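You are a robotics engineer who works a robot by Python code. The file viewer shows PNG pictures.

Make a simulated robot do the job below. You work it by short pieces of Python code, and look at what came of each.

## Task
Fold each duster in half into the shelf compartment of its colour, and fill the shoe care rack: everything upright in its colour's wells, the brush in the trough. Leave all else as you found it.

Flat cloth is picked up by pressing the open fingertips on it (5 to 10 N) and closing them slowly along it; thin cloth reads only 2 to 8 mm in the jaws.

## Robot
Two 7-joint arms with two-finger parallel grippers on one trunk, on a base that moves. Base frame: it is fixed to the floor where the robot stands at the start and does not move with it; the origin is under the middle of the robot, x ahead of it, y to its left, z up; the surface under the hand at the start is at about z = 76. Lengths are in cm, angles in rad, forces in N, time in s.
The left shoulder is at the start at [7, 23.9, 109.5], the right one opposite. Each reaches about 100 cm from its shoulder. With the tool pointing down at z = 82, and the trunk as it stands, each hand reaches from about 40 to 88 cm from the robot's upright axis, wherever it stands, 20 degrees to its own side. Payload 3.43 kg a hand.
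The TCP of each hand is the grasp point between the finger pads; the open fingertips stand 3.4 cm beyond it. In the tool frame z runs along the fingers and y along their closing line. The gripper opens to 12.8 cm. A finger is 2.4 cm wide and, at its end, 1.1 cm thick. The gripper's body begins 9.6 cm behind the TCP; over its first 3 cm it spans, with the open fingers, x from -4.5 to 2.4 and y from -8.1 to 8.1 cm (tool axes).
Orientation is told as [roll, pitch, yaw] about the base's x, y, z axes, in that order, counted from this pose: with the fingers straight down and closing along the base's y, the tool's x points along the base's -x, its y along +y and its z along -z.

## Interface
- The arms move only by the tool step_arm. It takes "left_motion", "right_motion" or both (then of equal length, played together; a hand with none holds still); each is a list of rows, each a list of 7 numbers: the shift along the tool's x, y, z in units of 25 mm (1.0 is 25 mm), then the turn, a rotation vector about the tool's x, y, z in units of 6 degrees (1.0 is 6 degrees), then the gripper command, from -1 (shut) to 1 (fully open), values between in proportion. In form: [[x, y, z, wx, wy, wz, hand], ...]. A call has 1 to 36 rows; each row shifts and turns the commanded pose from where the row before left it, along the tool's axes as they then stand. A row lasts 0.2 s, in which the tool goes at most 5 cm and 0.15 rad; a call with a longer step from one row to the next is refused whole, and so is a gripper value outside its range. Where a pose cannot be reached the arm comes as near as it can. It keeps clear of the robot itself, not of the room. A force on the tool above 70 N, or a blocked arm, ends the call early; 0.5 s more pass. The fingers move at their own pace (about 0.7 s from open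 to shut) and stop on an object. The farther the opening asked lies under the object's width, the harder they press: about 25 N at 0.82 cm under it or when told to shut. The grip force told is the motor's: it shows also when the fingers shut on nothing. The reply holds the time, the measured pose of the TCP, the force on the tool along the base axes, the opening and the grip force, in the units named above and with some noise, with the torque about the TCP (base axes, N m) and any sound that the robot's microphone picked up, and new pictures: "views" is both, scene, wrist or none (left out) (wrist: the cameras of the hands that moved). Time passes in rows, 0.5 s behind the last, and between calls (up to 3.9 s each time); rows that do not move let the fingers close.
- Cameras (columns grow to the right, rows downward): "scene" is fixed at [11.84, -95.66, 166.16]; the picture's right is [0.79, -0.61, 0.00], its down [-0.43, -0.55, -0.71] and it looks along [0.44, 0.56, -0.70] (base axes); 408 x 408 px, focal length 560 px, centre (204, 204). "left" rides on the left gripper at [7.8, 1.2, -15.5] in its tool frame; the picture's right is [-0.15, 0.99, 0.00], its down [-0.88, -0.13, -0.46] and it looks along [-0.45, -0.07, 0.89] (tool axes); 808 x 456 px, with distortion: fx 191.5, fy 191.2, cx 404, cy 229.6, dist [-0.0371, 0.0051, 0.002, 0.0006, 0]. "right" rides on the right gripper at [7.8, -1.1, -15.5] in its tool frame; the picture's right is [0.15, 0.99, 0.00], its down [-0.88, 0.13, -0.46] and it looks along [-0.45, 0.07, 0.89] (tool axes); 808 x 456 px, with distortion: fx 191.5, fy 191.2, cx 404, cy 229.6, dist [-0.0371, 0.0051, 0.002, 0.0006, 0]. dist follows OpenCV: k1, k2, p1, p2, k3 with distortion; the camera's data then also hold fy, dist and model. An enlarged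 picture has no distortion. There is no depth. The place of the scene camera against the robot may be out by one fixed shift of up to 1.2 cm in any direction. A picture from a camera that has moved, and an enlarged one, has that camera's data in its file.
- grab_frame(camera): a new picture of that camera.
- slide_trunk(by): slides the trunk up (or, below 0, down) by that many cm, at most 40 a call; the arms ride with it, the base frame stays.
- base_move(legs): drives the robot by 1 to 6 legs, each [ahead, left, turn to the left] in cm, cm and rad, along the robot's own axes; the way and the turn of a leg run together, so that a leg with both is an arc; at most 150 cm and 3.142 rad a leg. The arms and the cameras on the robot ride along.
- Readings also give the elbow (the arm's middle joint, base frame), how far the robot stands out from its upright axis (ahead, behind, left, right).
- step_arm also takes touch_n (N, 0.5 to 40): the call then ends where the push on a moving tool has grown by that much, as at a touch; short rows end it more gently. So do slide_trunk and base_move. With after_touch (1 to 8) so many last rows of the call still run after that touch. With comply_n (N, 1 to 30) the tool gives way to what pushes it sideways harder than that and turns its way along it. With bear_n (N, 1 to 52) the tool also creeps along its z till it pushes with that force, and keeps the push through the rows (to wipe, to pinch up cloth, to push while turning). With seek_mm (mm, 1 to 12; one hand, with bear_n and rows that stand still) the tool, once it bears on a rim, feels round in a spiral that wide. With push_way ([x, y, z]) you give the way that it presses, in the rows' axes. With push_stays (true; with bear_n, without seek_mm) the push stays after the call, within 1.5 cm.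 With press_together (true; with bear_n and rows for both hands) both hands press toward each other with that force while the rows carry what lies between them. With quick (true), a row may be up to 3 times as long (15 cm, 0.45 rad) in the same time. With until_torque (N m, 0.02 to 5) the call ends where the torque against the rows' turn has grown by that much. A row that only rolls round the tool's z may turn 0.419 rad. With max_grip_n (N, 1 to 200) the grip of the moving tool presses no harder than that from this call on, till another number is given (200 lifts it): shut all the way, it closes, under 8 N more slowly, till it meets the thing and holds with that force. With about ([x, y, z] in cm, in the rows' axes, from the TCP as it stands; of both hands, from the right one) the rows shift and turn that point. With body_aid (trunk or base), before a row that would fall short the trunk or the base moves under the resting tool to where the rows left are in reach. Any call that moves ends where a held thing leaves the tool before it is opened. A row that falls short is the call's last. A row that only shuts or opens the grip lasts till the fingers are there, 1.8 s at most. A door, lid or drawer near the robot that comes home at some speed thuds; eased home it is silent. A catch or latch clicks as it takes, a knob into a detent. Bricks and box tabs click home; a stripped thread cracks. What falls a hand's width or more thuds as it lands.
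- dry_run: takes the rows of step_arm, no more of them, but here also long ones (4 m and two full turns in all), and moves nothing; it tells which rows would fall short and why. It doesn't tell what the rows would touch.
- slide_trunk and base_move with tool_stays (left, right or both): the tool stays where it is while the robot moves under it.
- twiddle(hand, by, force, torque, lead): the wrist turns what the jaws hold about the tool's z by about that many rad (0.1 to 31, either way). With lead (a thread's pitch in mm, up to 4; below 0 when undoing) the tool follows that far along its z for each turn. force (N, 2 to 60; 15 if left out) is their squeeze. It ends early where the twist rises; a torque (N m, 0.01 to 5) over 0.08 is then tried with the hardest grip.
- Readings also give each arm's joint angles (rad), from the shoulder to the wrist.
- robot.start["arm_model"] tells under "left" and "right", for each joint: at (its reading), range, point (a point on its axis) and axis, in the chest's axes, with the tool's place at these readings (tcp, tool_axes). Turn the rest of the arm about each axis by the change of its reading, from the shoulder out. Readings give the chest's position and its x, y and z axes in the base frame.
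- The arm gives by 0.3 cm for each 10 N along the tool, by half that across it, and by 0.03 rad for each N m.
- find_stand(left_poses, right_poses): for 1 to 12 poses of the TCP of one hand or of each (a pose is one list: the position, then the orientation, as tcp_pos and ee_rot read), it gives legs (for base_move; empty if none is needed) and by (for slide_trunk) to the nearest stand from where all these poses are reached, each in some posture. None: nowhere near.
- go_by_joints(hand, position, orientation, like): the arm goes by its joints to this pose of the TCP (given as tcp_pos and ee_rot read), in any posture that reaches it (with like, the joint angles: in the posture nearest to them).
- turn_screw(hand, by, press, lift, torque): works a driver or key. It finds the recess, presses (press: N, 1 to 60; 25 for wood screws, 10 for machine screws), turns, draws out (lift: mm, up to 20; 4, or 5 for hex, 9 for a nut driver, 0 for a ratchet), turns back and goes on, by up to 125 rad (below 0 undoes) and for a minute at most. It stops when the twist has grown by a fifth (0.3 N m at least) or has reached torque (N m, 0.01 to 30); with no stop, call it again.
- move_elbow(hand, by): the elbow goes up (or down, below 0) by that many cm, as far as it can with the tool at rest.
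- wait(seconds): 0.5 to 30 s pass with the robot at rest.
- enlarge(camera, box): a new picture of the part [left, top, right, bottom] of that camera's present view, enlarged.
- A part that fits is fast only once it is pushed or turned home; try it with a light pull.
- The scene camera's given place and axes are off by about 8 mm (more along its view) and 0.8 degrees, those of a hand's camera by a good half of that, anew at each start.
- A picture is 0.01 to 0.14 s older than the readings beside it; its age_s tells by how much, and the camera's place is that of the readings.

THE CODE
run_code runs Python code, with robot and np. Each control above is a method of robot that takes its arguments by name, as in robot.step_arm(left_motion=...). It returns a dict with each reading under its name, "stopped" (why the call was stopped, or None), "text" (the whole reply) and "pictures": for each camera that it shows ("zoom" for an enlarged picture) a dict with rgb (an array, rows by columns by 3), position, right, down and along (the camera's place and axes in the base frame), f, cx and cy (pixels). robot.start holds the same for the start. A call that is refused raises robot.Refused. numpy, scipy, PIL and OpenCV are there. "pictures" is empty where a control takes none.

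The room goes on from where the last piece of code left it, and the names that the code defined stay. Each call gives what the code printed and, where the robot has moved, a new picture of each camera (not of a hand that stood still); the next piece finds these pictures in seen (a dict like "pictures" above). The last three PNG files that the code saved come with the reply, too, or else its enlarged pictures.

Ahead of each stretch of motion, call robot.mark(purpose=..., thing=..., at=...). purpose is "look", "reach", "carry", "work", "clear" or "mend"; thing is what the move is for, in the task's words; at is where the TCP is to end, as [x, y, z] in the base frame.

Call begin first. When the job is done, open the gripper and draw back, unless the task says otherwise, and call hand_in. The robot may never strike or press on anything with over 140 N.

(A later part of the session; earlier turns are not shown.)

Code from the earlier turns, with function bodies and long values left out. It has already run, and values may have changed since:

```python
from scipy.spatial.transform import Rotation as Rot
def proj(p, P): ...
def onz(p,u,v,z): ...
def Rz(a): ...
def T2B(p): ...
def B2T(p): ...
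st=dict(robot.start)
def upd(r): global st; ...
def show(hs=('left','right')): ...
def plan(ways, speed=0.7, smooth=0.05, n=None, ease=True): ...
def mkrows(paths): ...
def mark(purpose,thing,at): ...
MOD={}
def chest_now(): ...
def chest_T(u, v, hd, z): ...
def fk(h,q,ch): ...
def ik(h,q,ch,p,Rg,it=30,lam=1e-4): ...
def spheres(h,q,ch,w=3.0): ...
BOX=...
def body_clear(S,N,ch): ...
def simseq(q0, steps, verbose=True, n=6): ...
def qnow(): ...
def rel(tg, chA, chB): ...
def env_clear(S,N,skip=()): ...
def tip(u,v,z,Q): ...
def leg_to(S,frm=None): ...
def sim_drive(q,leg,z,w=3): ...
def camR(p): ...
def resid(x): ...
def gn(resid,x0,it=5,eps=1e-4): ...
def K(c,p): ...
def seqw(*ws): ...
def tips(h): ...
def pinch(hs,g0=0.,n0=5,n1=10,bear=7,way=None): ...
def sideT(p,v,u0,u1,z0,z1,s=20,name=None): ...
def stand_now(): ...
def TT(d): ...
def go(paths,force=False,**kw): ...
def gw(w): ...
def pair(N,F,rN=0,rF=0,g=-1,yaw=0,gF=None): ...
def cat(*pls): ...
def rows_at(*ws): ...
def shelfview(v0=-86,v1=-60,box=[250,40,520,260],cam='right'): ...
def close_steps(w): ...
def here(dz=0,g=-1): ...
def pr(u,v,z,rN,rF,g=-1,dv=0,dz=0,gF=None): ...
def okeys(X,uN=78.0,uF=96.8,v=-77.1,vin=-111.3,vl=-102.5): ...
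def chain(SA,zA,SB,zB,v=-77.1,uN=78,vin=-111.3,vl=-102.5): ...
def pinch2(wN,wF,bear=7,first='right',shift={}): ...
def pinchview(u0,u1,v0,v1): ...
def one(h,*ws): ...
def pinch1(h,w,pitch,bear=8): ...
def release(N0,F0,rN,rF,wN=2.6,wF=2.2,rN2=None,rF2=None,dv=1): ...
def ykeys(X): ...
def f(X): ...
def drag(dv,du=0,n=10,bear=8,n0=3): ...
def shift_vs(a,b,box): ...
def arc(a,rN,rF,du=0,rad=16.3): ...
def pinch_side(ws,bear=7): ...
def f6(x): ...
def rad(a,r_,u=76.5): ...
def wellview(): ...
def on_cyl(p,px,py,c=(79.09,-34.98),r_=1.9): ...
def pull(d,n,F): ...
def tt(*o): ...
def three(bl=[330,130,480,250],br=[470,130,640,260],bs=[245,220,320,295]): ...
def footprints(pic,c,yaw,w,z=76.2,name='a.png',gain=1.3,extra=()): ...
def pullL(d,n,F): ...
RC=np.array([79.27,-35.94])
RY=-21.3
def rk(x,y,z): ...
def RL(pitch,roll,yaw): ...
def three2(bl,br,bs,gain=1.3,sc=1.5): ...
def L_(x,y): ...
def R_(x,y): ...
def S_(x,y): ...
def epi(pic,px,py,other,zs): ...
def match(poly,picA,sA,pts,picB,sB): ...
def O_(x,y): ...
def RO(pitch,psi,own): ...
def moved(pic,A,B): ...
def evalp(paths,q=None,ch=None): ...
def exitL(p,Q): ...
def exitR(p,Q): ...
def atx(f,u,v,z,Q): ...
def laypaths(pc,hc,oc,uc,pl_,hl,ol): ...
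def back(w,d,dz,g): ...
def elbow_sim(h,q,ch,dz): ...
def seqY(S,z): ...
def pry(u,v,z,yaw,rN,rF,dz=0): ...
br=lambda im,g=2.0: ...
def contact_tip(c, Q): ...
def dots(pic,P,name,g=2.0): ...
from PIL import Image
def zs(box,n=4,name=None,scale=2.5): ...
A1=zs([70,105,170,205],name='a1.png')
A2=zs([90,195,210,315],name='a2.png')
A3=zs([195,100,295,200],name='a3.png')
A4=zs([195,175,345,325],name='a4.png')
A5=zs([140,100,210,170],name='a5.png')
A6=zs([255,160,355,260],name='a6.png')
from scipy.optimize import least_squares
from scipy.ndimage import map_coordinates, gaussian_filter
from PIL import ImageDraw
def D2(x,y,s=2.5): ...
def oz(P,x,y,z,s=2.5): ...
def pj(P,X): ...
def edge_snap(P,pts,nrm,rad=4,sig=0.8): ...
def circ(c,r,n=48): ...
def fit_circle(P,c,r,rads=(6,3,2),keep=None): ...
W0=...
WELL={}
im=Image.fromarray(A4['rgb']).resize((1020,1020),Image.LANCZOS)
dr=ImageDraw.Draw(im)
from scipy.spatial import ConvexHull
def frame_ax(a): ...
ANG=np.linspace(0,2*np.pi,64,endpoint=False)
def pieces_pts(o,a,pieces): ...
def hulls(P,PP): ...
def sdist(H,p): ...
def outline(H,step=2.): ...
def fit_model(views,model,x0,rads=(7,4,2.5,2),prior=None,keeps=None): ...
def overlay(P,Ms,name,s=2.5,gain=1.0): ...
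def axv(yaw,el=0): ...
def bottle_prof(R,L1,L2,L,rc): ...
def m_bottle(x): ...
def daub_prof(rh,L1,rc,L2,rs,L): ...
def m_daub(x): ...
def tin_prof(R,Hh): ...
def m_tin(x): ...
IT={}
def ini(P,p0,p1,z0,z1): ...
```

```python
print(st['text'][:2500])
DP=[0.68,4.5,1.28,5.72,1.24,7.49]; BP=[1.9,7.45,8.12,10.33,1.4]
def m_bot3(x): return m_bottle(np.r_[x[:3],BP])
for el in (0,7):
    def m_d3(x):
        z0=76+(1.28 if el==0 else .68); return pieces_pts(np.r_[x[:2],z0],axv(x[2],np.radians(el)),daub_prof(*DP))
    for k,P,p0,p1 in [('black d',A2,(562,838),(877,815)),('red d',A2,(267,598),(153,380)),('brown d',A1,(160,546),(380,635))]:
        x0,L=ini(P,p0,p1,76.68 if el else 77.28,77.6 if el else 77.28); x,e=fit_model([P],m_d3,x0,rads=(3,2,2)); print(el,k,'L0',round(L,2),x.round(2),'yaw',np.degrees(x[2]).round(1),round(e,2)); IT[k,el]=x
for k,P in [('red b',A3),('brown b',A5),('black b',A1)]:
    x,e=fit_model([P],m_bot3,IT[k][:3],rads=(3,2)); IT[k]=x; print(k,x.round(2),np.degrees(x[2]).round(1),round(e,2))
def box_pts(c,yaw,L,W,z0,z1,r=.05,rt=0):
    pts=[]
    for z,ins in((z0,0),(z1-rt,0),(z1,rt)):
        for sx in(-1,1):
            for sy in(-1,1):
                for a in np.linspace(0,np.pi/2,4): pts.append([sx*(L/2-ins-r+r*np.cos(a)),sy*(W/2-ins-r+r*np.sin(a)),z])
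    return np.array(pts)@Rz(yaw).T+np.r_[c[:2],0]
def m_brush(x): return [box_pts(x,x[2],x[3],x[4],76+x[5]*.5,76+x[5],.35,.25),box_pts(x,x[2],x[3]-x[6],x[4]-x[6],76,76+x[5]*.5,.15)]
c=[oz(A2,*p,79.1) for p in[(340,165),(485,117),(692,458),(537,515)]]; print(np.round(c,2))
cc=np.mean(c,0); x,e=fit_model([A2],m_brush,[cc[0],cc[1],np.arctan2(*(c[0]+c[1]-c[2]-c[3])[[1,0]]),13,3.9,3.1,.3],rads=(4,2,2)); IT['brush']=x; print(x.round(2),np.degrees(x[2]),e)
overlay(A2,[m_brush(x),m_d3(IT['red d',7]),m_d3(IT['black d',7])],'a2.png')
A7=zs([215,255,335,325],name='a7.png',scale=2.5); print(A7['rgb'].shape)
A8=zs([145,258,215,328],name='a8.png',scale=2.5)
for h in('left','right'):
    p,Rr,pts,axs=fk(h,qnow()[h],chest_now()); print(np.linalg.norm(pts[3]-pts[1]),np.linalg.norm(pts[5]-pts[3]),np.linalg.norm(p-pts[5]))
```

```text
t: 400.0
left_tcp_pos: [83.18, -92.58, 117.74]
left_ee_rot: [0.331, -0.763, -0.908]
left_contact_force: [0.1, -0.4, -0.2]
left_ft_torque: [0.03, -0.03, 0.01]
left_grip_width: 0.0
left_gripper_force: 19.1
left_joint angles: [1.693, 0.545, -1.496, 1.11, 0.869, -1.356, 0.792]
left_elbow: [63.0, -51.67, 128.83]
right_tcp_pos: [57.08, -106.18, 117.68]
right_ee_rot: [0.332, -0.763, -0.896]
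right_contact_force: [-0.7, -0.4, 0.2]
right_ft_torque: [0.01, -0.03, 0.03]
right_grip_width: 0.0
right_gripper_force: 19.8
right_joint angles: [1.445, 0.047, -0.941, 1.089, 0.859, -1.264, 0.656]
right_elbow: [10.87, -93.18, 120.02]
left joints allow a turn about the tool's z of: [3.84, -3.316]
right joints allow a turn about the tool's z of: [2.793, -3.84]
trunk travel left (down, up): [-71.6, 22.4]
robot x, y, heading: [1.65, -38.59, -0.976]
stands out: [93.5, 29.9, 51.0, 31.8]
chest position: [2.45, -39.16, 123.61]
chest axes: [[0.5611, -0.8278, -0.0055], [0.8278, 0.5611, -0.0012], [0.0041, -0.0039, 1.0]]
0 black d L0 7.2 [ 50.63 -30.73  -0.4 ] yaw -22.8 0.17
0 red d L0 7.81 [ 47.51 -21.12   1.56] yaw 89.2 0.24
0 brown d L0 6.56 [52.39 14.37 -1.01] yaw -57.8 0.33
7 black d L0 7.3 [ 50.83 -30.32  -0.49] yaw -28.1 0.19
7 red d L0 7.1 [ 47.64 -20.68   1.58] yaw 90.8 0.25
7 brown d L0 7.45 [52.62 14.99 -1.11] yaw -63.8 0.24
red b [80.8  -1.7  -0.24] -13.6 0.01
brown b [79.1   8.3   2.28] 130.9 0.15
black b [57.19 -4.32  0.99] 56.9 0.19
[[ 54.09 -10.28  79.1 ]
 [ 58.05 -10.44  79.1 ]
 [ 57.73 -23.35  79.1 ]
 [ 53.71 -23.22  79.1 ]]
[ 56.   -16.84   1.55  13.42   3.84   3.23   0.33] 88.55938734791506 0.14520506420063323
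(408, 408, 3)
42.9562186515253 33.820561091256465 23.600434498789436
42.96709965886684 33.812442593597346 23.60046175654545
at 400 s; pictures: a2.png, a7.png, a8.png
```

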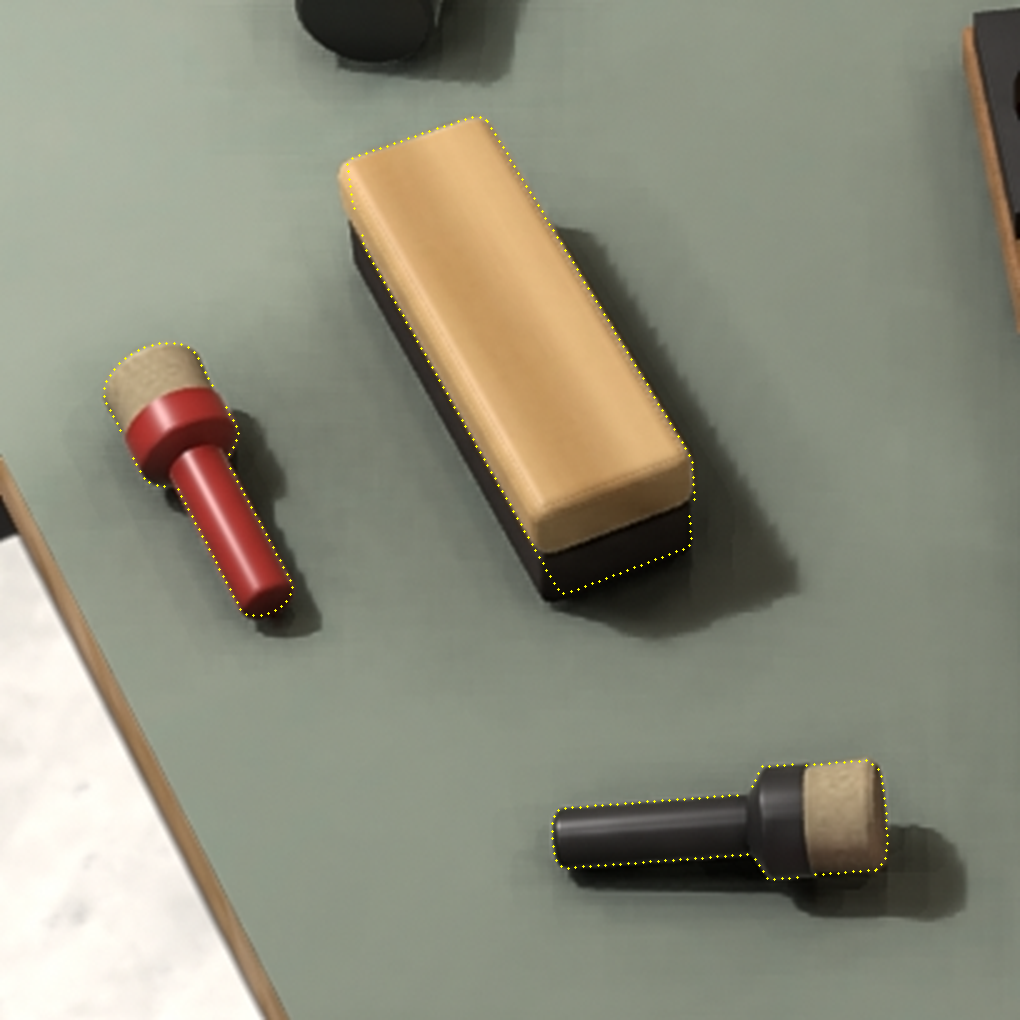

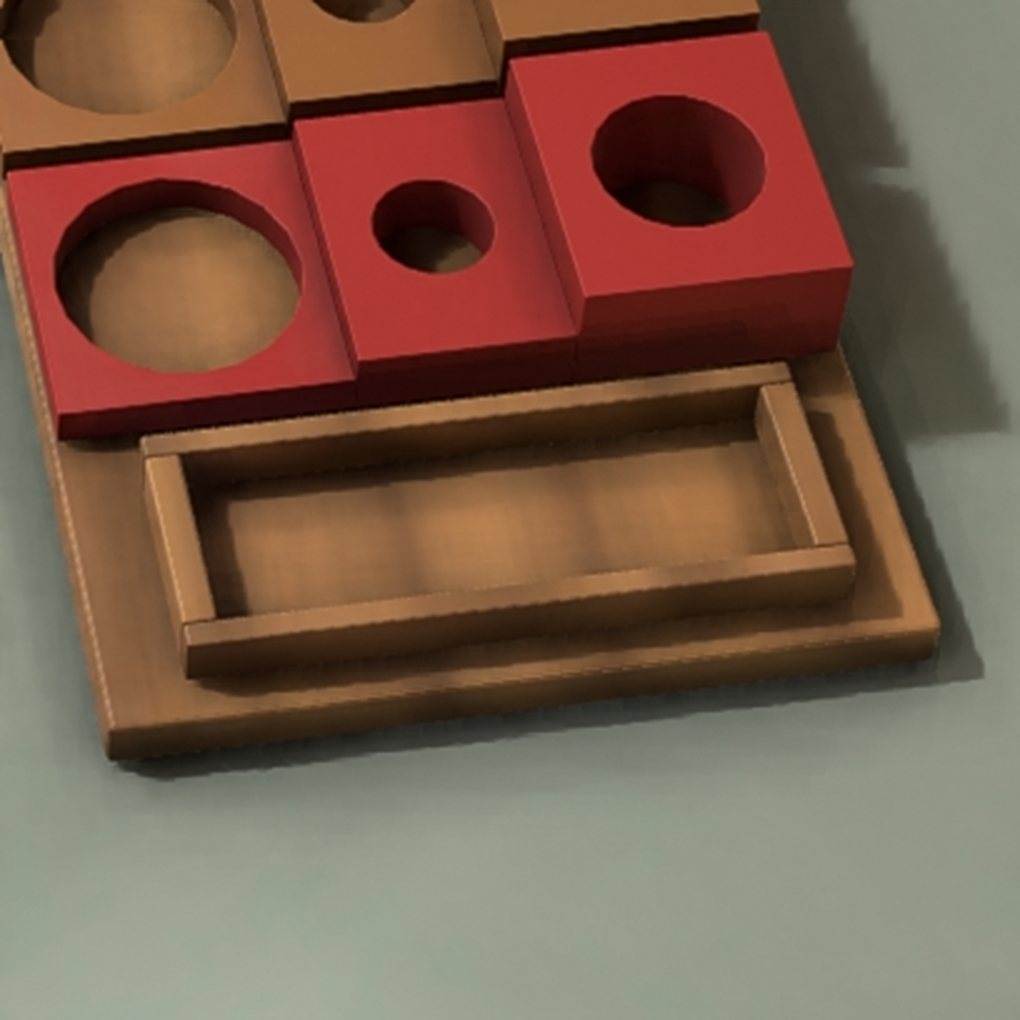

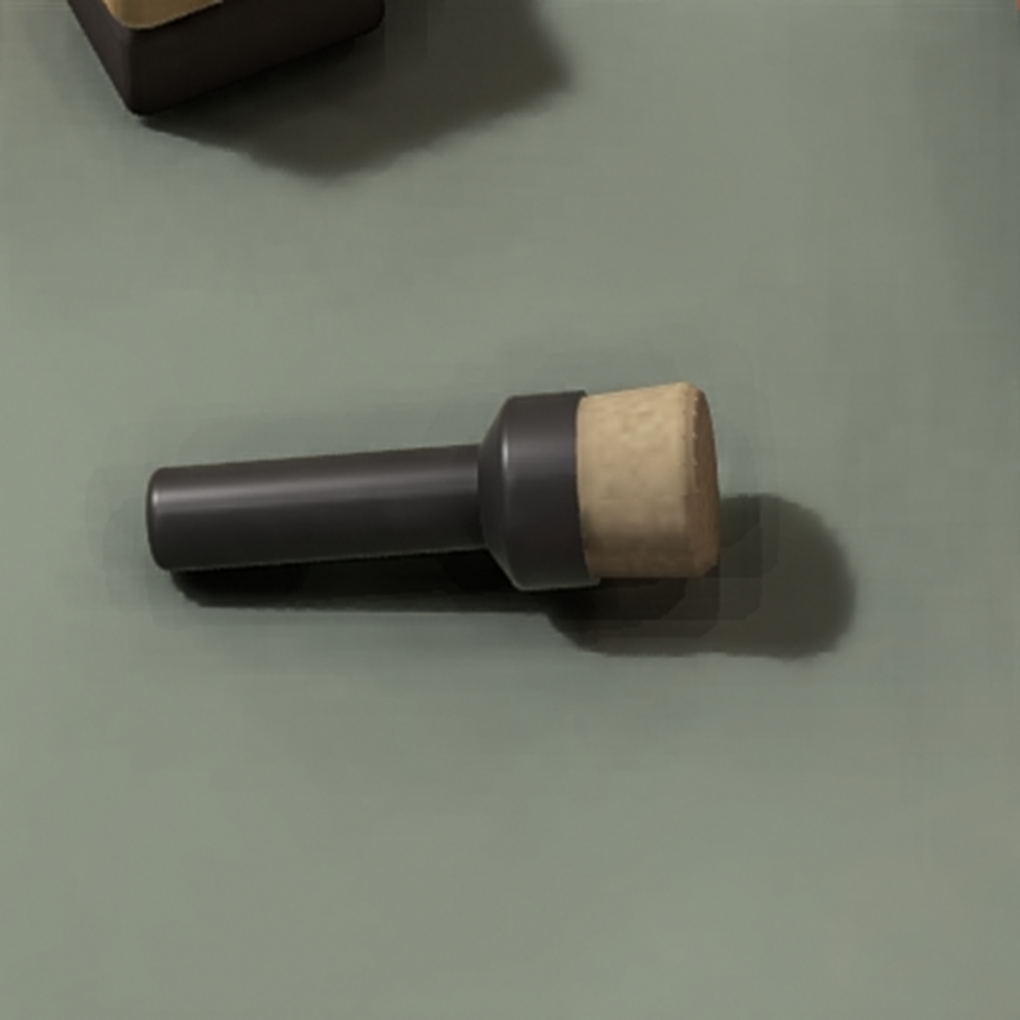

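```python
import time
from scipy.spatial.transform import Slerp
RY=float(np.degrees(np.arctan2(*(np.mean([WELL[c,'b']-WELL[c,'t'] for c in('red','brown','black')],0))[[1,0]]))); RC=WELL['red','b'][:2].copy(); print(RY,RC)
tc=np.array([oz(A7,*p,78.6) for p in[(180,455),(215,621),(815,546),(757,387)]]); print(((tc[:,:2]-RC)@Rz(np.radians(RY))[:2,:2]).round(2))
TRO=tc.mean(0); print(TRO)
cb=np.array([oz(A2,*p,77.65) for p in[(349,219),(545,552),(692,498)]]); print(cb.round(2), [oz(A2,*p,76).round(2) for p in[(354,262),(548,602),(691,547)]])
FL=77.3
# items: foot centre o, up axis a
OBJ={}
for c in('red','brown','black'):
    x=IT[c+' b']; OBJ[c,'b']=dict(o=np.r_[x[:2],77.9],a=axv(x[2]))
    x=IT[c+' d',7]; ah=axv(x[2],np.radians(7)); OBJ[c,'d']=dict(o=np.r_[x[:2],76.68]+7.49*ah,a=-ah)
    x=IT[c+' t']; OBJ[c,'t']=dict(o=np.r_[x[:2],76.],a=np.array([0,0,1.]))
OBJ['brush','x']=dict(o=np.array([55.88,-16.85,76.]),a=np.array([0,0,1.]),yaw=88.7)
def obj_sph(k,o,a,yaw=None):
    if k[1]=='b': return np.array([[*(o+s*a),r] for s,r in[(1.2,2.1),(2.8,2),(4.4,2),(6.2,2.05),(9.3,1.6)]])
    if k[1]=='d': return np.array([[*(o+s*a),r] for s,r in[(.9,1.45),(2.1,1.4),(3.8,.8),(4.9,.8),(6,.8),(7,.8)]])
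    if k[1]=='t': return np.array([[*(o+1.35*a+1.5*axv(t)),1.55] for t in np.arange(8)*np.pi/4])
    e=axv(np.radians(yaw)); return np.array([[*(o+1.5*a+s*e),2.2] for s in np.linspace(-5,5,6)])
def goal(k):
    if k[1]=='x': return dict(o=np.r_[TRO[:2],FL],a=np.array([0,0,1.]),yaw=RY)
    return dict(o=np.r_[WELL[k][:2],FL],a=np.array([0,0,1.]))
def rack_dist(S):
    X=np.c_[(S[:,:2]-RC)@Rz(np.radians(RY))[:2,:2],S[:,2]]
    B=np.array([[[-3.15,-3.8,76],[3.3,19.8,80.5]],[[-8.45,-3.8,76],[-3.15,19.8,79]],[[-15.4,-3.8,76],[-8.45,19.8,78.3]],[[-15.6,-11.8,76],[3.5,20.2,77.3]],[[-13.7,-10.7,76],[1.8,-4.8,78.6]]])
    return (np.linalg.norm(np.maximum(0,np.maximum(B[:,0,None]-X[None],X[None]-B[:,1,None])),axis=2)-S[None,:,3]).min(0)
BOX.pop('rack',None)
def tipS(p,Q,w):
    return np.array([[*B2T(p+Q@[x,s*(w/2+.55),z]),.6] for s in(-1,1) for x in(-.7,.7) for z in(2.8,1,-1)])
def occl(S,X):
    c=B2T(A1['position']); d=(X-c); L=np.linalg.norm(d); d/=L; t=np.clip((S[:,:3]-c)@d,0,L-4)
    return float((np.linalg.norm(S[:,:3]-c-t[:,None]*d,axis=1)-S[:,3]).min())
def poses_for(k,opt,ob=None,gl=None):
    ob=ob or OBJ[k]; gl=gl or goal(k); o,a=ob['o'],ob['a']
    if k[1] in'bd':
        th,own,hh=opt; ya=np.degrees(np.arctan2(a[1],a[0])); el=np.degrees(np.arcsin(a[2]))
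        Qp=RO(th,ya+180,own); s=5.3 if k[1]=='b' else 5.0
        t=o+s*a; t[2]=max(76.2+1.2*np.sin(np.radians(th)),76.9 if k[1]=='b' else 0)
        Qg=RO(90-th-el,hh,own+180)
    else:
        th,ps,own,hh=opt; Qp=RO(th,ps,own); t=o+[0,0,(1.35 if k[1]=='t' else 1.85)+1.2*np.sin(np.radians(th))]; Qg=RO(th,hh,own)
        if k[1]=='t': t=t+axv(np.radians(ps))*.5*np.tan(np.radians(th))
    pp=tip(*t,Qp)[0]; oo=Qp.T@(T2B(o)-pp); aa=Qp.T@T2B(a)
    assert (Qg@aa)[2]>.9999,(k,opt,Qg@aa)
    return (pp,Qp),(T2B(gl['o'])-Qg@oo,Qg),oo,aa
DIA={'b':3.8,'d':1.36,'t':5.5,'x':4.0}; DEP={'b':3.2,'d':1.7,'t':1.0,'x':1.3}
def job_way(k,opt):
    (pp,Qp),(pg,Qg),oo,aa=poses_for(k,opt); Z=np.array([0,0,1.]); w=DIA[k[1]]
    return [(pp-4*Qp[:,2]+4*Z,Qp,w+3,0),(pp,Qp,w+3,0),(pp+8*Z,Qp,w,1),(pg+(DEP[k[1]]+5)*Z,Qg,w,1),(pg,Qg,w,1),(pg-6*Qg[:,2]+5*Z,Qg,w+1.5,0)]
def sim_way(h,q,ch,way,obs,look=None):
    q=np.array(q); rg=MOD[h]['rng']; cur=fk(h,q,ch)[:2]; m=dict(lim=9,q4=9,q6=9,env=(99,''),it=99,body=99,trav=0.,occ=99,err=0)
    for i,(p,Q,w,held) in enumerate(way):
        ang=Rot.from_matrix(Q@cur[1].T).magnitude(); n=int(max(1,np.ceil(max(ang/.35,np.linalg.norm(p-cur[0])/9)))); sl=Slerp([0,1],Rot.from_matrix([cur[1],Q])); q0=q.copy()
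        for t in np.linspace(0,1,n+1)[1:]:
            qo=q; q,e=ik(h,q,ch,cur[0]*(1-t)+p*t,sl(t).as_matrix(),it=12)
            if e>3e-3: m['err']=e; return None,m
            m['trav']+=float(np.linalg.norm((q-qo)*[1.5,1.5,1,1,.6,.6,.5])); m['lim']=min(m['lim'],np.minimum(q-rg[:,0],rg[:,1]-q).min()); m['q4']=min(m['q4'],q[3]); m['q6']=min(m['q6'],abs(q[5]))
            S,N=spheres(h,q,ch,w); m['env']=min(m['env'],env_clear(S,N)); m['body']=min(m['body'],body_clear(S,N,ch))
            m['it']=min(m['it'],rack_dist(S).min(),(np.linalg.norm(S[:,None,:3]-obs[None,:,:3],axis=2)-S[:,None,3]-obs[None,:,3]).min())
        if i==4 and look is not None: m['occ']=occl(S[:-4],look)
        cur=(p,Q)
    return q,m
def cost(m): 
    r=lambda x,a:max(0,a-x)
    return m['trav']+12*r(m['lim'],.3)+8*r(m['q4'],.6)+6*r(m['q6'],.35)+1.*r(m['env'][0],3)+1.5*r(m['it'],2)+.5*r(m['body'],4)+.25*min(6,r(m['occ'],2))
def obst(state,skip): return np.vstack([obj_sph(k,**v) for k,v in state.items() if k!=skip])
def opts(k,h):
    if k[1] in'bd': return [(th,own,hh) for th in((10,22,35,45) if k[1]=='b' else (20,33,45)) for own in(0,180) for hh in((-85,-60,-40,-20,5) if h=='left' else(-40,-20,5,30,60))]
    if k[1]=='t': return [(th,ps,own,hh) for th in(0,15,28) for ps in(-45,-15,15) for own in(0,180) for hh in(RY,)]
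    y=OBJ[k]['yaw']; return [(0,y+a,0,RY+b) for a in(0,180) for b in(0,180)]
t0=time.time()
ch=chest_T(15,-20,0,118); q0=ik('left',qnow()['left'],ch,*tip(65,5,92,RO(20,-10,0)),it=100)[0]; print(q0.round(2))
for k in [('red','b')]:
    R_=[]
    for o_ in opts(k,'left'):
        q,m=sim_way('left',q0,ch,job_way(k,o_),obst(OBJ,k),goal(k)['o']+[0,0,DEP[k[1]]])
        if q is not None: R_.append((round(cost(m),2),o_,{a:(round(float(b),2) if a!='env' else b) for a,b in m.items()}))
    for r in sorted(R_)[:5]: print(k,r)
print(time.time()-t0)
```

```text
-20.280144571122854 [ 79.05945078 -36.11720382]
[[-12.82  -5.51]
 [-12.86 -10.12]
 [  0.82  -9.96]
 [  0.71  -5.42]]
[ 70.70675369 -41.29561811  78.6       ]
[[ 53.97 -10.8   77.65]
 [ 53.83 -23.2   77.65]
 [ 57.66 -23.34  77.65]] [array([ 53.97, -10.75,  76.  ]), array([ 53.72, -23.36,  76.  ]), array([ 57.51, -23.45,  76.  ])]
[ 1.45  1.02 -1.45  2.42  1.22 -1.51  1.21]
('red', 'b') (8.92, (10, 180, -20), {'lim': 0.34, 'q4': 0.97, 'q6': 1.29, 'env': (-1.1, 'cam-table'), 'it': 2.0, 'body': 13.5, 'trav': 4.82, 'occ': 8.48, 'err': 0.0})
('red', 'b') (np.float64(11.42), (10, 180, -40), {'lim': 0.34, 'q4': 0.97, 'q6': 0.76, 'env': (-1.1, 'cam-table'), 'it': 0.4, 'body': 14.0, 'trav': 4.92, 'occ': 10.52, 'err': 0.0})
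('red', 'b') (np.float64(13.52), (22, 180, -20), {'lim': 0.17, 'q4': 0.27, 'q6': 1.28, 'env': (-0.1, 'wrist-bwall'), 'it': 3.44, 'body': 14.7, 'trav': 6.15, 'occ': 6.95, 'err': 0.0})
('red', 'b') (np.float64(13.53), (22, 180, -40), {'lim': 0.17, 'q4': 0.27, 'q6': 0.9, 'env': (-0.1, 'wrist-bwall'), 'it': 2.77, 'body': 15.4, 'trav': 6.16, 'occ': 9.55, 'err': 0.0})
('red', 'b') (np.float64(14.56), (22, 180, -60), {'lim': 0.17, 'q4': 0.27, 'q6': 0.45, 'env': (-0.1, 'wrist-bwall'), 'it': 1.19, 'body': 15.4, 'trav': 5.97, 'occ': 11.51, 'err': 0.0})
3.023317813873291
at 400 s; pictures: none, as the robot has not moved
```

```python
SB=5.8
def poses_for(k,opt,ob=None,gl=None):
    ob=ob or OBJ[k]; gl=gl or goal(k); o,a=ob['o'],ob['a']
    if k[1] in'bd':
        th,own,hh=opt; ya=np.degrees(np.arctan2(a[1],a[0])); el=np.degrees(np.arcsin(a[2]))
        Qp=RO(th,ya+180,own); s=(6.3-th/45*1.0) if k[1]=='b' else 5.1
        t=o+s*a; t[2]=max(76.2+1.2*np.sin(np.radians(th)),76.9 if k[1]=='b' else 0)
        Qg=RO(90-th-el,hh,own+180)
    else:
        th,ps,own,hh=opt; Qp=RO(th,ps,own); t=o+[0,0,(1.35 if k[1]=='t' else 1.85)+1.2*np.sin(np.radians(th))]; Qg=RO(th,hh,own)
        if k[1]=='t': t=t+axv(np.radians(ps))*.5*np.tan(np.radians(th))
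    pp=tip(*t,Qp)[0]; oo=Qp.T@(T2B(o)-pp); aa=Qp.T@T2B(a)
    assert (Qg@aa)[2]>.9999,(k,opt,Qg@aa)
    return (pp,Qp),(T2B(gl['o'])-Qg@oo,Qg),oo,aa
def job_way(k,opt):
    (pp,Qp),(pg,Qg),oo,aa=poses_for(k,opt); Z=np.array([0,0,1.]); w=DIA[k[1]]
    return [(pp-2*Qp[:,2]+5*Z,Qp,w+3,0),(pp,Qp,w+3,0),(pp+7*Z,Qp,w,1),(pg+(DEP[k[1]]+5)*Z,Qg,w,1),(pg,Qg,w,1),(pg-6*Qg[:,2]+5*Z,Qg,w+1.5,0)]
def opts(k,h):
    if k==('red','b'): return [(th,own,hh) for th in(0,8,16) for own in(0,180) for hh in(-50,-35,-20,-5)]
    if k[1] in'bd': return [(th,own,hh) for th in(22,34,45) for own in(0,180) for hh in((-80,-50,-20,5) if h=='left' else(-40,-20,5,35))]
    if k[1]=='t': return [(th,ps,own,RY) for th in(0,12,24) for ps in(-30,0) for own in(0,)]
    y=OBJ[k]['yaw']; return [(0,y+a,0,RY+b) for a in(0,180) for b in(0,180)]
def fmt(m): return ' '.join('%s %s'%(a,('%.2f'%b if a!='env' else b)) for a,b in m.items() if a!='err')
def best(h,q0,ch,k,state,top=1,op=None):
    R_=[]
    for o_ in (op or opts(k,h)):
        q,m=sim_way(h,q0,ch,job_way(k,o_),obst(state,k),goal(k)['o']+[0,0,DEP[k[1]]])
        if q is not None: R_.append((round(float(cost(m)),2),tuple(round(float(x),1) for x in o_),q,m))
    return sorted(R_,key=lambda r:r[0])[:top]
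t0=time.time()
for S_ in [(9,-17,-25,118)]:
    ch=chest_T(*S_); print(S_)
    for h,t_ in(('left',(68,0,92)),('right',(52,-42,92))):
        q0=ik(h,np.array([.6,.5,-.7,1.5,.5,-1.2,.3]),ch,*tip(*t_,RO(15,-20,0)),it=100)[0]; print(h,q0.round(2),B2T(fk(h,q0,ch)[2][3]).round(0))
        for k in (OBJ if h=='left' else [('red','d'),('black','d'),('brush','x'),('brown','t')]):
            for r in best(h,q0,ch,k,OBJ,2): print('  ',k,r[0],r[1],fmt(r[3]))
print(time.time()-t0)
```

```text
(9, -17, -25, 118)
left [ 0.49  1.03 -0.18  2.36  1.22 -2.01  0.91] [ 53.  29. 100.]
   ('red', 'b') 8.85 (8.0, 0.0, -20.0) lim 0.08 q4 1.20 q6 1.29 env (2.1, 'cam-bwall') it 2.03 body 15.30 trav 5.25 occ 8.46
   ('red', 'b') 9.06 (8.0, 0.0, -5.0) lim 0.08 q4 1.20 q6 1.67 env (2.1, 'cam-bwall') it 1.87 body 14.30 trav 5.27 occ 6.80
   ('red', 'd') 8.4 (34.0, 180.0, -20.0) lim 0.00 q4 2.05 q6 1.64 env (5.2, 'cam-table') it 2.77 body 17.80 trav 4.80 occ 7.68
   ('red', 'd') 8.6 (45.0, 180.0, 5.0) lim 0.00 q4 1.90 q6 1.80 env (7.3, 'body-table') it 2.93 body 17.00 trav 4.95 occ 1.79
   ('red', 't') 8.35 (0.0, 0.0, 0.0, -20.3) lim 0.00 q4 1.69 q6 1.75 env (10.2, 'body-shelf') it 4.90 body 17.60 trav 4.75 occ 2.24
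   ('red', 't') 8.64 (0.0, -30.0, 0.0, -20.3) lim 0.00 q4 1.69 q6 1.67 env (10.2, 'body-shelf') it 4.97 body 17.40 trav 5.04 occ 2.24
   ('brown', 'b') 5.29 (22.0, 0.0, -80.0) lim 0.29 q4 1.60 q6 0.99 env (3.5, 'upper-table') it 2.27 body 17.20 trav 5.20 occ 12.61
   ('brown', 'b') 6.56 (22.0, 0.0, -20.0) lim 0.24 q4 1.92 q6 1.32 env (7.7, 'body-table') it 3.94 body 21.20 trav 5.81 occ 7.04
   ('brown', 'd') 10.5 (22.0, 0.0, -80.0) lim 0.01 q4 1.74 q6 0.82 env (2.5, 'upper-table') it 3.02 body 18.40 trav 6.49 occ 13.59
   ('brown', 'd') 10.51 (45.0, 180.0, -50.0) lim 0.00 q4 2.12 q6 1.16 env (2.2, 'upper-table') it 6.01 body 12.00 trav 6.15 occ 11.35
   ('brown', 't') 7.56 (24.0, -30.0, 0.0, -20.3) lim 0.00 q4 1.20 q6 1.42 env (4.7, 'finger-bwall') it 4.48 body 17.50 trav 3.96 occ 3.29
   ('brown', 't') 7.56 (24.0, 0.0, 0.0, -20.3) lim 0.01 q4 1.17 q6 1.53 env (6.7, 'wrist-rail') it 4.30 body 17.50 trav 4.04 occ 3.29
   ('black', 'b') 6.01 (22.0, 0.0, -50.0) lim 0.15 q4 1.89 q6 0.49 env (7.7, 'body-table') it 3.75 body 23.40 trav 4.25 occ 11.21
   ('black', 'b') 6.23 (22.0, 0.0, -20.0) lim 0.15 q4 2.02 q6 1.16 env (7.7, 'body-table') it 3.96 body 22.00 trav 4.46 occ 7.23
   ('black', 'd') 8.71 (22.0, 0.0, -80.0) lim 0.00 q4 1.64 q6 0.76 env (5.2, 'body-table') it 3.79 body 14.00 trav 5.11 occ 13.76
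   ('black', 'd') 9.32 (22.0, 0.0, -20.0) lim 0.00 q4 2.15 q6 1.61 env (5.2, 'body-table') it 4.15 body 14.00 trav 5.72 occ 9.07
   ('black', 't') 6.3 (24.0, 0.0, 0.0, -20.3) lim 0.00 q4 1.61 q6 1.51 env (6.8, 'upper-table') it 5.29 body 19.10 trav 2.73 occ 3.94
   ('black', 't') 6.53 (12.0, 0.0, 0.0, -20.3) lim 0.00 q4 1.40 q6 1.65 env (5.4, 'wrist-rail') it 5.46 body 20.20 trav 2.94 occ 3.31
   ('brush', 'x') 7.84 (0.0, 268.7, 0.0, -20.3) lim 0.00 q4 1.35 q6 1.85 env (2.2, 'wrist-shelf') it 4.51 body 15.30 trav 3.44 occ 2.18
   ('brush', 'x') 10.32 (0.0, 268.7, 0.0, 159.7) lim 0.00 q4 1.35 q6 1.67 env (0.1, 'cam-shelf') it 4.51 body 17.10 trav 3.82 occ 2.18
right [ 1.23  0.37 -1.19  2.23  1.18 -1.98  1.58] [ 35. -69. 106.]
   ('red', 'd') 5.21 (34.0, 0.0, 5.0) lim 0.17 q4 1.88 q6 1.11 env (8.3, 'body-table') it 3.27 body 15.20 trav 3.61 occ 3.67
   ('red', 'd') 5.23 (34.0, 0.0, -20.0) lim 0.17 q4 1.77 q6 1.17 env (8.3, 'body-table') it 3.27 body 14.60 trav 3.62 occ 4.28
   ('black', 'd') 7.81 (34.0, 0.0, 35.0) lim 0.00 q4 1.53 q6 0.92 env (6.7, 'fore-table') it 4.74 body 3.60 trav 3.63 occ 0.48
   ('black', 'd') 8.08 (34.0, 180.0, -20.0) lim 0.03 q4 1.33 q6 1.52 env (5.2, 'cam-table') it 1.93 body 6.00 trav 4.74 occ 8.17
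   ('brush', 'x') 7.7 (0.0, 88.7, 0.0, -20.3) lim 0.09 q4 1.21 q6 1.61 env (0.9, 'wrist-shelf') it 4.51 body 12.50 trav 3.04 occ 1.73
   ('brush', 'x') 8.07 (0.0, 88.7, 0.0, 159.7) lim 0.09 q4 1.21 q6 1.49 env (0.9, 'wrist-shelf') it 4.51 body 12.50 trav 3.32 occ 1.40
23.36051082611084
at 400 s; pictures: none, as the robot has not moved
```

```python
def poses_for(k,opt,ob=None,gl=None):
    ob=ob or OBJ[k]; gl=gl or goal(k); o,a=ob['o'],ob['a']
    if k[1] in'bd':
        th,own,hh=opt; ya=np.degrees(np.arctan2(a[1],a[0])); el=np.degrees(np.arcsin(a[2]))
        Qp=RO(th,ya+180,own); s=(6.3-th/45*1.0) if k[1]=='b' else 5.1
        t=o+s*a; t[2]=max(76.2+1.2*np.sin(np.radians(th)),76.9 if k[1]=='b' else 0)
        Qg=RO(90-th-el,hh,own+180)
    else:
        th,ps,own,hh=opt; Qp=RO(th,ps,own); t=o+[0,0,(1.35 if k[1]=='t' else 1.75)+1.2*np.sin(np.radians(abs(th)))]; Qg=RO(th,hh,own)
        if k[1]=='t': t=t+axv(np.radians(ps))*.5*np.tan(np.radians(th))
    pp=tip(*t,Qp)[0]; oo=Qp.T@(T2B(o)-pp); aa=Qp.T@T2B(a)
    assert (Qg@aa)[2]>.9999,(k,opt,Qg@aa)
    return (pp,Qp),(T2B(gl['o'])-Qg@oo,Qg),oo,aa
def opts(k,h):
    if k==('red','b'): return [(th,own,hh) for th,own in((0,0),(8,0),(15,180)) for hh in(-50,-35,-20,-5)]
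    if k[1] in'bd': return [(th,own,hh) for th in(22,34,45) for own in(0,180) for hh in((-80,-50,-20) if h=='left' else(-20,5,35))]
    if k[1]=='t': return [(th,ps,own,RY) for th in(8,20) for ps in(-30,0) for own in(0,180)]
    y=OBJ[k]['yaw']; return [(th,y+a,own,RY) for a in(0,-180) for own in(0,180) for th in(8,15)]
def chain(h,q0,ch,ks,state,beam=2):
    B=[(0,[],q0)]; state=dict(state)
    for k in ks:
        N=[]
        for c,hist,q in B:
            for r in best(h,q,ch,k,state,4): N.append((c+r[0],hist+[(k,r[1],r[3],r[2])],r[2]))
        if not N: print('no way for',k); break
        N.sort(key=lambda r:r[0]); B=[]
        for n_ in N:
            if all(np.abs(n_[2]-b[2]).max()>.5 for b in B) and len(B)<beam: B.append(n_)
        state[k]=goal(k)
    for k,o_,m,q in B[0][1]: print('  ',k,o_,fmt(m),'q',q.round(1))
    print('  total',round(B[0][0],1)); return B[0],state
t0=time.time()
SBs=(9,-17,-25); chA=chest_now(); zc=chA[0][2]; chB=chest_T(*SBs,zc)
chB=(chB[0]+chB[1]@[.95,.3,0],chB[1])
Q0=RO(47,-15,-19)
rdy=rel({'left':tip(70,6,110,RO(15,-15,0)),'right':tip(50,-52,108,RO(30,-10,0))},chB,chA) if False else None
Mx=chA[1]@chB[1].T
toA=lambda pq:(chA[0]+Mx@(pq[0]-chB[0]),Mx@pq[1])
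rdy={'left':toA(tip(66,6,106,RO(25,-15,0))),'right':toA(tip(52,-48,104,RO(35,-5,0)))}
print({h:B2T(rdy[h][0]+3.4*rdy[h][1][:,2]).round(1) for h in rdy})
qB,_=simseq(qnow(),[('up',chA,{'left':tip(97,-75,119,Q0),'right':tip(73,-93,119,Q0)}),('back',chA,{'left':tip(70,-50,119,RO(45,-22,-10)),'right':tip(52,-85,116,RO(45,-20,-10))}),('ready',chA,rdy),('drive',chB,None)],verbose=2)
Lk=[('red','b'),('brown','b'),('black','b'),('brown','d'),('red','t'),('black','t'),('brown','t')]
bl,s2=chain('left',qB['left'],chB,Lk,OBJ)
br_,s3=chain('right',qB['right'],chB,[('black','d'),('red','d'),('brush','x')],s2)
print(time.time()-t0)
```

```text
{'left': array([ 69.7, -36.4, 105.7]), 'right': array([ 37.4, -81.9, 103.7])}
up       env (2.6, 'l:wrist-upper') pair (11.7, 'wrist/body') body 16 lim 0.46 err 0.000
      l [ 1.74  0.6  -1.49  1.28  0.89 -1.48  0.85] elb [ 72. -37. 130.]
      r [ 1.45  0.11 -0.92  1.29  0.87 -1.39  0.76] elb [ 25. -92. 120.]
back     env (2.4, 'l:wrist-upper') pair (13.5, 'body/body') body 17 lim 0.00 err 0.005
      l [ 1.82  1.07 -1.27  2.51  1.27 -1.97  1.51] elb [ 73. -17. 130.]
      r [ 1.33  0.4  -0.91  2.14  0.93 -1.78  1.1 ] elb [ 14. -98. 116.]
ready    env (9.1, 'r:upper-rwall') pair (24.8, 'body/body') body 17 lim 0.00 err 0.017
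      l [ 1.16  1.64 -0.91  2.51  1.42 -1.49  1.06] elb [ 62.   4. 125.]
      r [ 1.15  0.58 -0.98  2.51  0.99 -1.92  1.22] elb [  6. -99. 110.]
drive    env (12.5, 'r:upper-rwall') pair (40.1, 'body/body') body 17 lim 0.00 err 0.000
      l [ 1.16  1.64 -0.91  2.51  1.42 -1.49  1.06] elb [ 45.  41. 126.]
      r [ 1.15  0.58 -0.98  2.51  0.99 -1.92  1.22] elb [ 29. -75. 110.]
   ('red', 'b') (15.0, 180.0, -20.0) lim 0.22 q4 0.99 q6 1.37 env (1.5, 'cam-table') it 2.81 body 16.60 trav 4.97 occ 7.71 q [ 0.8  0.5 -1.4  2.1 -0.5 -1.6  1.5]
   ('brown', 'b') (22.0, 0.0, -80.0) lim 0.18 q4 1.53 q6 0.25 env (7.7, 'body-table') it 3.61 body 19.60 trav 5.71 occ 12.61 q [ 0.9  1.1 -1.3  1.7  2.4 -0.3  1.8]
   ('black', 'b') (45.0, 180.0, -80.0) lim 0.43 q4 1.55 q6 0.55 env (7.3, 'body-table') it 3.22 body 24.90 trav 3.19 occ 12.33 q [ 1.   1.1 -1.1  1.7  1.7 -0.8 -0.6]
   ('brown', 'd') (22.0, 0.0, -80.0) lim 0.05 q4 1.65 q6 0.22 env (5.2, 'body-table') it 3.02 body 24.30 trav 5.47 occ 13.58 q [ 0.6  1.2 -1.1  1.8  2.8 -0.3  1.3]
   ('red', 't') (8.0, -30.0, 0.0, -20.3) lim 0.20 q4 1.75 q6 0.52 env (12.7, 'body-shelf') it 5.25 body 19.20 trav 4.69 occ 1.75 q [ 1.2  0.5 -1.3  1.9  1.2 -1.8  1.4]
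   ('black', 't') (8.0, 0.0, 0.0, -20.3) lim 0.30 q4 1.30 q6 1.27 env (3.7, 'wrist-rail') it 5.46 body 22.10 trav 2.96 occ 3.30 q [ 1.1  0.9 -1.2  2.   1.2 -1.7  1.2]
   ('brown', 't') (20.0, -30.0, 0.0, -20.3) lim 0.28 q4 1.09 q6 1.15 env (4.2, 'wrist-rail') it 2.02 body 20.30 trav 2.98 occ 2.95 q [ 1.1  0.7 -1.2  2.2  0.9 -1.7  1.4]
  total 39.9
   ('black', 'd') (45.0, 180.0, 5.0) lim 0.01 q4 1.49 q6 1.19 env (7.4, 'body-table') it 4.13 body 5.90 trav 4.83 occ 2.22 q [ 0.8 -0.1 -1.3  1.8  0.1 -1.5  0.9]
   ('red', 'd') (34.0, 0.0, 5.0) lim 0.32 q4 1.81 q6 0.98 env (8.3, 'body-table') it 3.27 body 10.70 trav 3.81 occ 3.67 q [ 1.5  0.2 -2.2  2.1 -0.  -1.3 -1.1]
   ('brush', 'x') (15.0, 88.7, 0.0, -20.3) lim 0.18 q4 1.49 q6 1.40 env (6.0, 'wrist-shelf') it 3.20 body 12.00 trav 3.21 occ 0.88 q [ 1.1  0.1 -1.1  1.6  0.9 -1.8  1.1]
  total 17.1
26.03397226333618
at 400 s; pictures: none, as the robot has not moved
```

```python
park=toA(tip(46,-55,90,RO(22,0,0)))
lm=tip(80,-57,119,RO(47,-27,-8))
W={'left':[(*tip(98,-76,118.7,Q0),-1),(*tip(90,-67,119,RO(47,-21,-14)),-1),(*lm,-1)],'right':[(*tip(74,-94,118.7,Q0),-1),(*tip(56,-91,116,RO(42,-17,-12)),-1),(*park,-1)]}
P1=plan(W,speed=.75,smooth=.04); e=evalp(P1); print({k:v for k,v in e.items() if k!='q'},len(P1['left']))
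leg=leg_to(SBs); print(leg, sim_drive(e['q'],leg,zc,0))
for h in e['q']:
    p,Q,pts,_=fk(h,e['q'][h],chB); print(h,e['q'][h].round(2),B2T(p+3.4*Q[:,2]).round(1),'elb',B2T(pts[3]).round(0),'wr',B2T(pts[5]).round(0))
S,N=spheres('right',e['q']['right'],chB)
print({k:round(occl(S,goal(k)['o']),1) for k in OBJ}); print({k:round(occl(S,OBJ[k]['o']),1) for k in OBJ})
print([ (round(B2T(p+3.4*Q[:,2])[0]),round(B2T(p+3.4*Q[:,2])[2],1)) for p,Q,g in P1['right']])
print([ (round(B2T(p+3.4*Q[:,2])[0]),round(B2T(p+3.4*Q[:,2])[2],1)) for p,Q,g in P1['left']])
print(robot.dry_run(**mkrows(P1))['text'])
```

```text
{'env': (2.5, 'wrist-upper', 'left', 7), 'pair': (11.6, 'wrist/body', 0), 'lim': np.float64(0.09), 'err': np.float64(0.0), 'q6': np.float64(1.28), 'dq': np.float64(0.14), 'body': 16} 18
[-11.533862460243736, 17.361818297463216, 0.3651347618019847] [(6.9, 'wrist-upper', 'left', np.float64(0.05)), (7.1, 'wrist-upper', 'left', np.float64(0.1)), (7.8, 'wrist-upper', 'left', np.float64(0.15))]
left [ 1.77  1.08 -1.37  2.22  1.05 -1.7   1.22] [ 82.9  -9.5 119.4] elb [ 62.  25. 129.] wr [ 63.  -7. 138.]
right [ 0.87  0.87 -1.02  2.43  0.95 -1.64  0.89] [ 46. -55.  90.] elb [ 15. -80. 106.] wr [ 36. -55. 115.]
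{('red', 'b'): 14.7, ('red', 'd'): 11.8, ('red', 't'): 8.6, ('brown', 'b'): 14.7, ('brown', 'd'): 12.0, ('brown', 't'): 9.2, ('black', 'b'): 15.1, ('black', 'd'): 12.7, ('black', 't'): 10.2, ('brush', 'x'): 11.6}
{('red', 'b'): 14.0, ('red', 'd'): 1.6, ('red', 't'): 11.4, ('brown', 'b'): 14.5, ('brown', 'd'): 9.4, ('brown', 't'): 19.8, ('black', 'b'): 6.3, ('black', 'd'): 3.1, ('black', 't'): 17.5, ('brush', 'x'): 2.4}
[(76, np.float64(116.1)), (74, np.float64(117.7)), (71, np.float64(118.2)), (67, np.float64(117.7)), (64, np.float64(117.2)), (60, np.float64(116.6)), (57, np.float64(115.7)), (54, np.float64(113.7)), (51, np.float64(111.1)), (48, np.float64(108.4)), (46, np.float64(105.8)), (43, np.float64(103.1)), (40, np.float64(100.5)), (38, np.float64(97.9)), (35, np.float64(95.2)), (32, np.float64(92.6)), (30, np.float64(90.6)), (29, np.float64(89.8))]
[(100, np.float64(116.2)), (98, np.float64(117.8)), (97, np.float64(118.7)), (95, np.float64(118.8)), (93, np.float64(118.9)), (92, np.float64(118.9)), (90, np.float64(119.0)), (89, np.float64(119.0)), (88, np.float64(119.0)), (87, np.float64(119.0)), (86, np.float64(119.0)), (85, np.float64(119.0)), (84, np.float64(119.0)), (83, np.float64(119.0)), (82, np.float64(119.0)), (81, np.float64(119.0)), (80, np.float64(119.0)), (80, np.float64(119.0))]
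every row is in reach
at 400 s; pictures: scene
```

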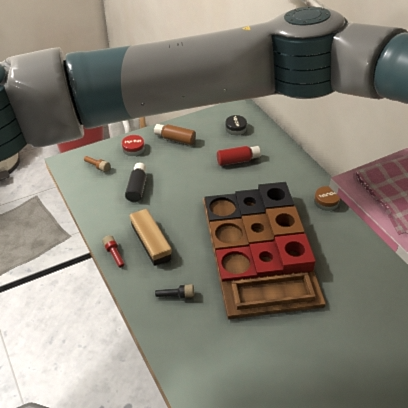

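```python
mark('clear','dusters',lm[0]); go(P1)
mark('reach','red bottle',fk('left',qnow()['left'],chB)[0])
r=upd(robot.base_move(legs=[leg_to(SBs)])); show(); print(stand_now(), tips('left').round(1), tips('right').round(1)); print(st['stands out'])
```

```text
rows 18 env (2.5, 'wrist-upper', 'left', 7) pair (11.6, 'wrist/body', 0) lim 0.09 err 0.0002 {'l': [73.0, -17.0, 129.0], 'r': [-9.0, -98.0, 106.0]}
t 404.9 stopped: None base [1.65, -38.59, -0.976] chest z 123.57
  left T [ 77.76 -55.89 121.59] rpy [  9.  -46.1 -38.6] F [-0.7 -0.2  1. ] w 0.0 gf 19.5 elb [ 73. -17. 129.] q [ 1.77  1.08 -1.37  2.22  1.05 -1.7   1.22]
  right T [ 28.09 -85.61  92.88] rpy [  0.2 -21.9 -21.3] F [-0.1 -0.3 -1. ] w 0.0 gf 20.1 elb [ -9. -98. 105.] q [ 0.87  0.86 -1.02  2.44  0.95 -1.66  0.91]
  tips {'l': [79.98, -56.98, 119.26], 'r': [29.28, -86.06, 89.73]}
t 407.3 stopped: None base [6.56, -18.53, -0.612] chest z 123.49
  left T [ 80.39  -9.98 121.44] rpy [  9.  -46.1 -17.9] F [-0.   0.2  0. ] w 0.0 gf 19.4 elb [ 61.  25. 129.] q [ 1.77  1.08 -1.37  2.22  1.05 -1.7   1.22]
  right T [ 44.31 -55.16  92.82] rpy [  0.3 -21.9  -0.8] F [-0.7 -0.2 -0.6] w 0.0 gf 19.3 elb [ 14. -80. 105.] q [ 0.87  0.86 -1.02  2.43  0.94 -1.66  0.91]
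(np.float64(9.678039591928304), np.float64(-17.109355617821155), np.float64(-25.06501706200638)) [ 82.9 -10.2 119.1] [ 45.6 -55.2  89.7]
[64.6, 29.9, 67.5, 62.6]
at 407 s; pictures: scene, right, left
```

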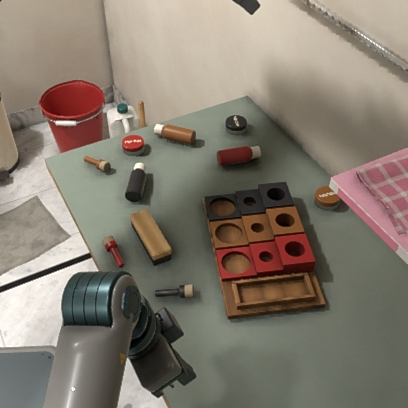

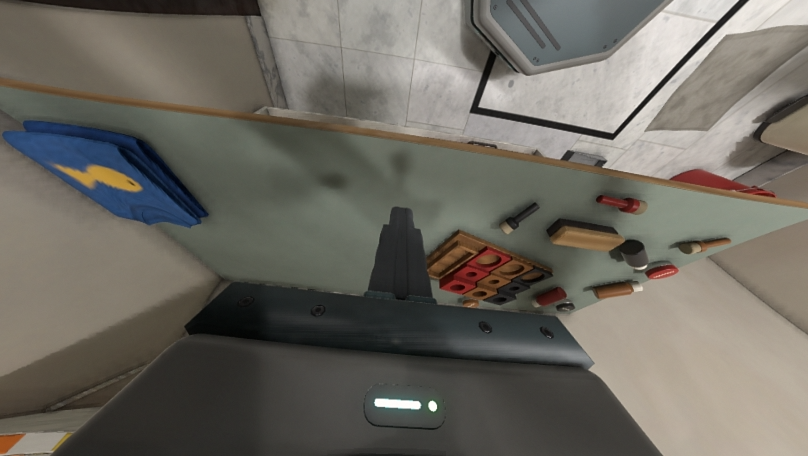

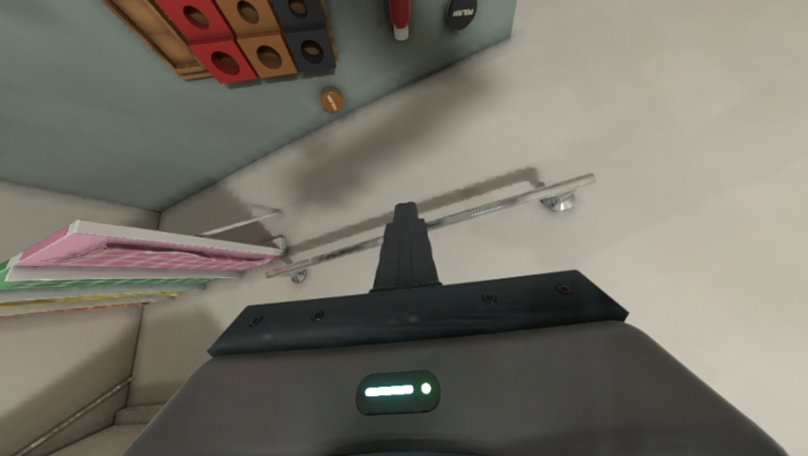

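```python
Z=np.array([0,0,1.]); HELD={'left':None,'right':None}
def chk2(paths,skip=None,q=None):
    h=next(iter(paths)); q=dict(q or qnow()); ch=chest_now(); ob=obst(OBJ,skip); out={}
    for h in paths:
        qq=q[h]; m=dict(hand=(99,),tips=(99,),held=(99,)); 
        for i,(p,Q,g) in enumerate(paths[h]):
            qq,_=ik(h,qq,ch,p,Q); w=(g+1)*6.4; H=HELD[h]
            if H: w=max(w,DIA[H['k'][1]])
            S,N=spheres(h,qq,ch,w)
            dist=lambda S:np.minimum(np.minimum(rack_dist(S),np.where((S[:,0]>41)&(S[:,1]<23),S[:,2]-76-S[:,3],99)),(np.linalg.norm(S[:,None,:3]-ob[None,:,:3],axis=2)-S[:,None,3]-ob[None,:,3]).min(1))
            d=dist(S); m['hand']=min(m['hand'],(round(float(d.min()),1),N[d.argmin()],i)); m['tips']=min(m['tips'],(round(float(dist(tipS(p,Q,w)).min()),1),i))
            if H:
                yaw=np.degrees(np.arctan2(*B2T(Q@H['ee'])[[1,0]])) if 'ee' in H else None
                m.setdefault('hl',[]).append(round(float(dist(obj_sph(H['k'],B2T(p+Q@H['oo']),B2T(Q@H['aa']),yaw)).min()),1))
        m.pop('held'); out[h]=m
    e=evalp(paths,q); print({k:(v if isinstance(v,tuple) else float(v)) for k,v in e.items() if k!='q'},'rows',len(paths[h])); print(out); return e['q']
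k=('red','b'); opt=(17,180,-20); h='left'
(pp,Qp),(pg,Qg),oo,aa=poses_for(k,opt)
W=one(h,(*tip(84,-5.5,97,RO(16,-16,0)),gw(4)),(pp+5*Z-1*Qp[:,2],Qp,gw(7)))
P1=plan(W,speed=.8,smooth=.08); q1=chk2(P1,k); print(q1[h].round(2))
mark('reach','red bottle',pp); go(P1)
```

```text
{'env': (1.2, 'wrist-rail', 'left', 10), 'pair': (46.0, 'body/body', 0), 'lim': 0.32, 'err': 0.0, 'q6': 1.43, 'dq': 0.18, 'body': 24.0} rows 13
{'left': {'hand': (10.4, 'finger', 12), 'tips': (6.6, 12)}}
[ 1.35  0.77 -1.57  1.    1.64 -1.62  0.42]
rows 13 env (1.2, 'wrist-rail', 'left', 10) pair (46.0, 'body/body', 0) lim 0.32 err 0.0000 {'l': [67.0, 13.0, 116.0]}
t 410.6 stopped: None base [6.56, -18.54, -0.612] chest z 123.41
  left T [87.77 -3.38 86.2 ] rpy [ -0.2  17.2 -13.6] F [-0.3  0.7 -0.1] w 7.01 gf 0.1 elb [ 66.  13. 116.] q [ 1.34  0.78 -1.54  1.01  1.63 -1.64  0.43]
  tips {'l': [86.79, -3.16, 82.95]}
at 411 s; pictures: scene, left
```

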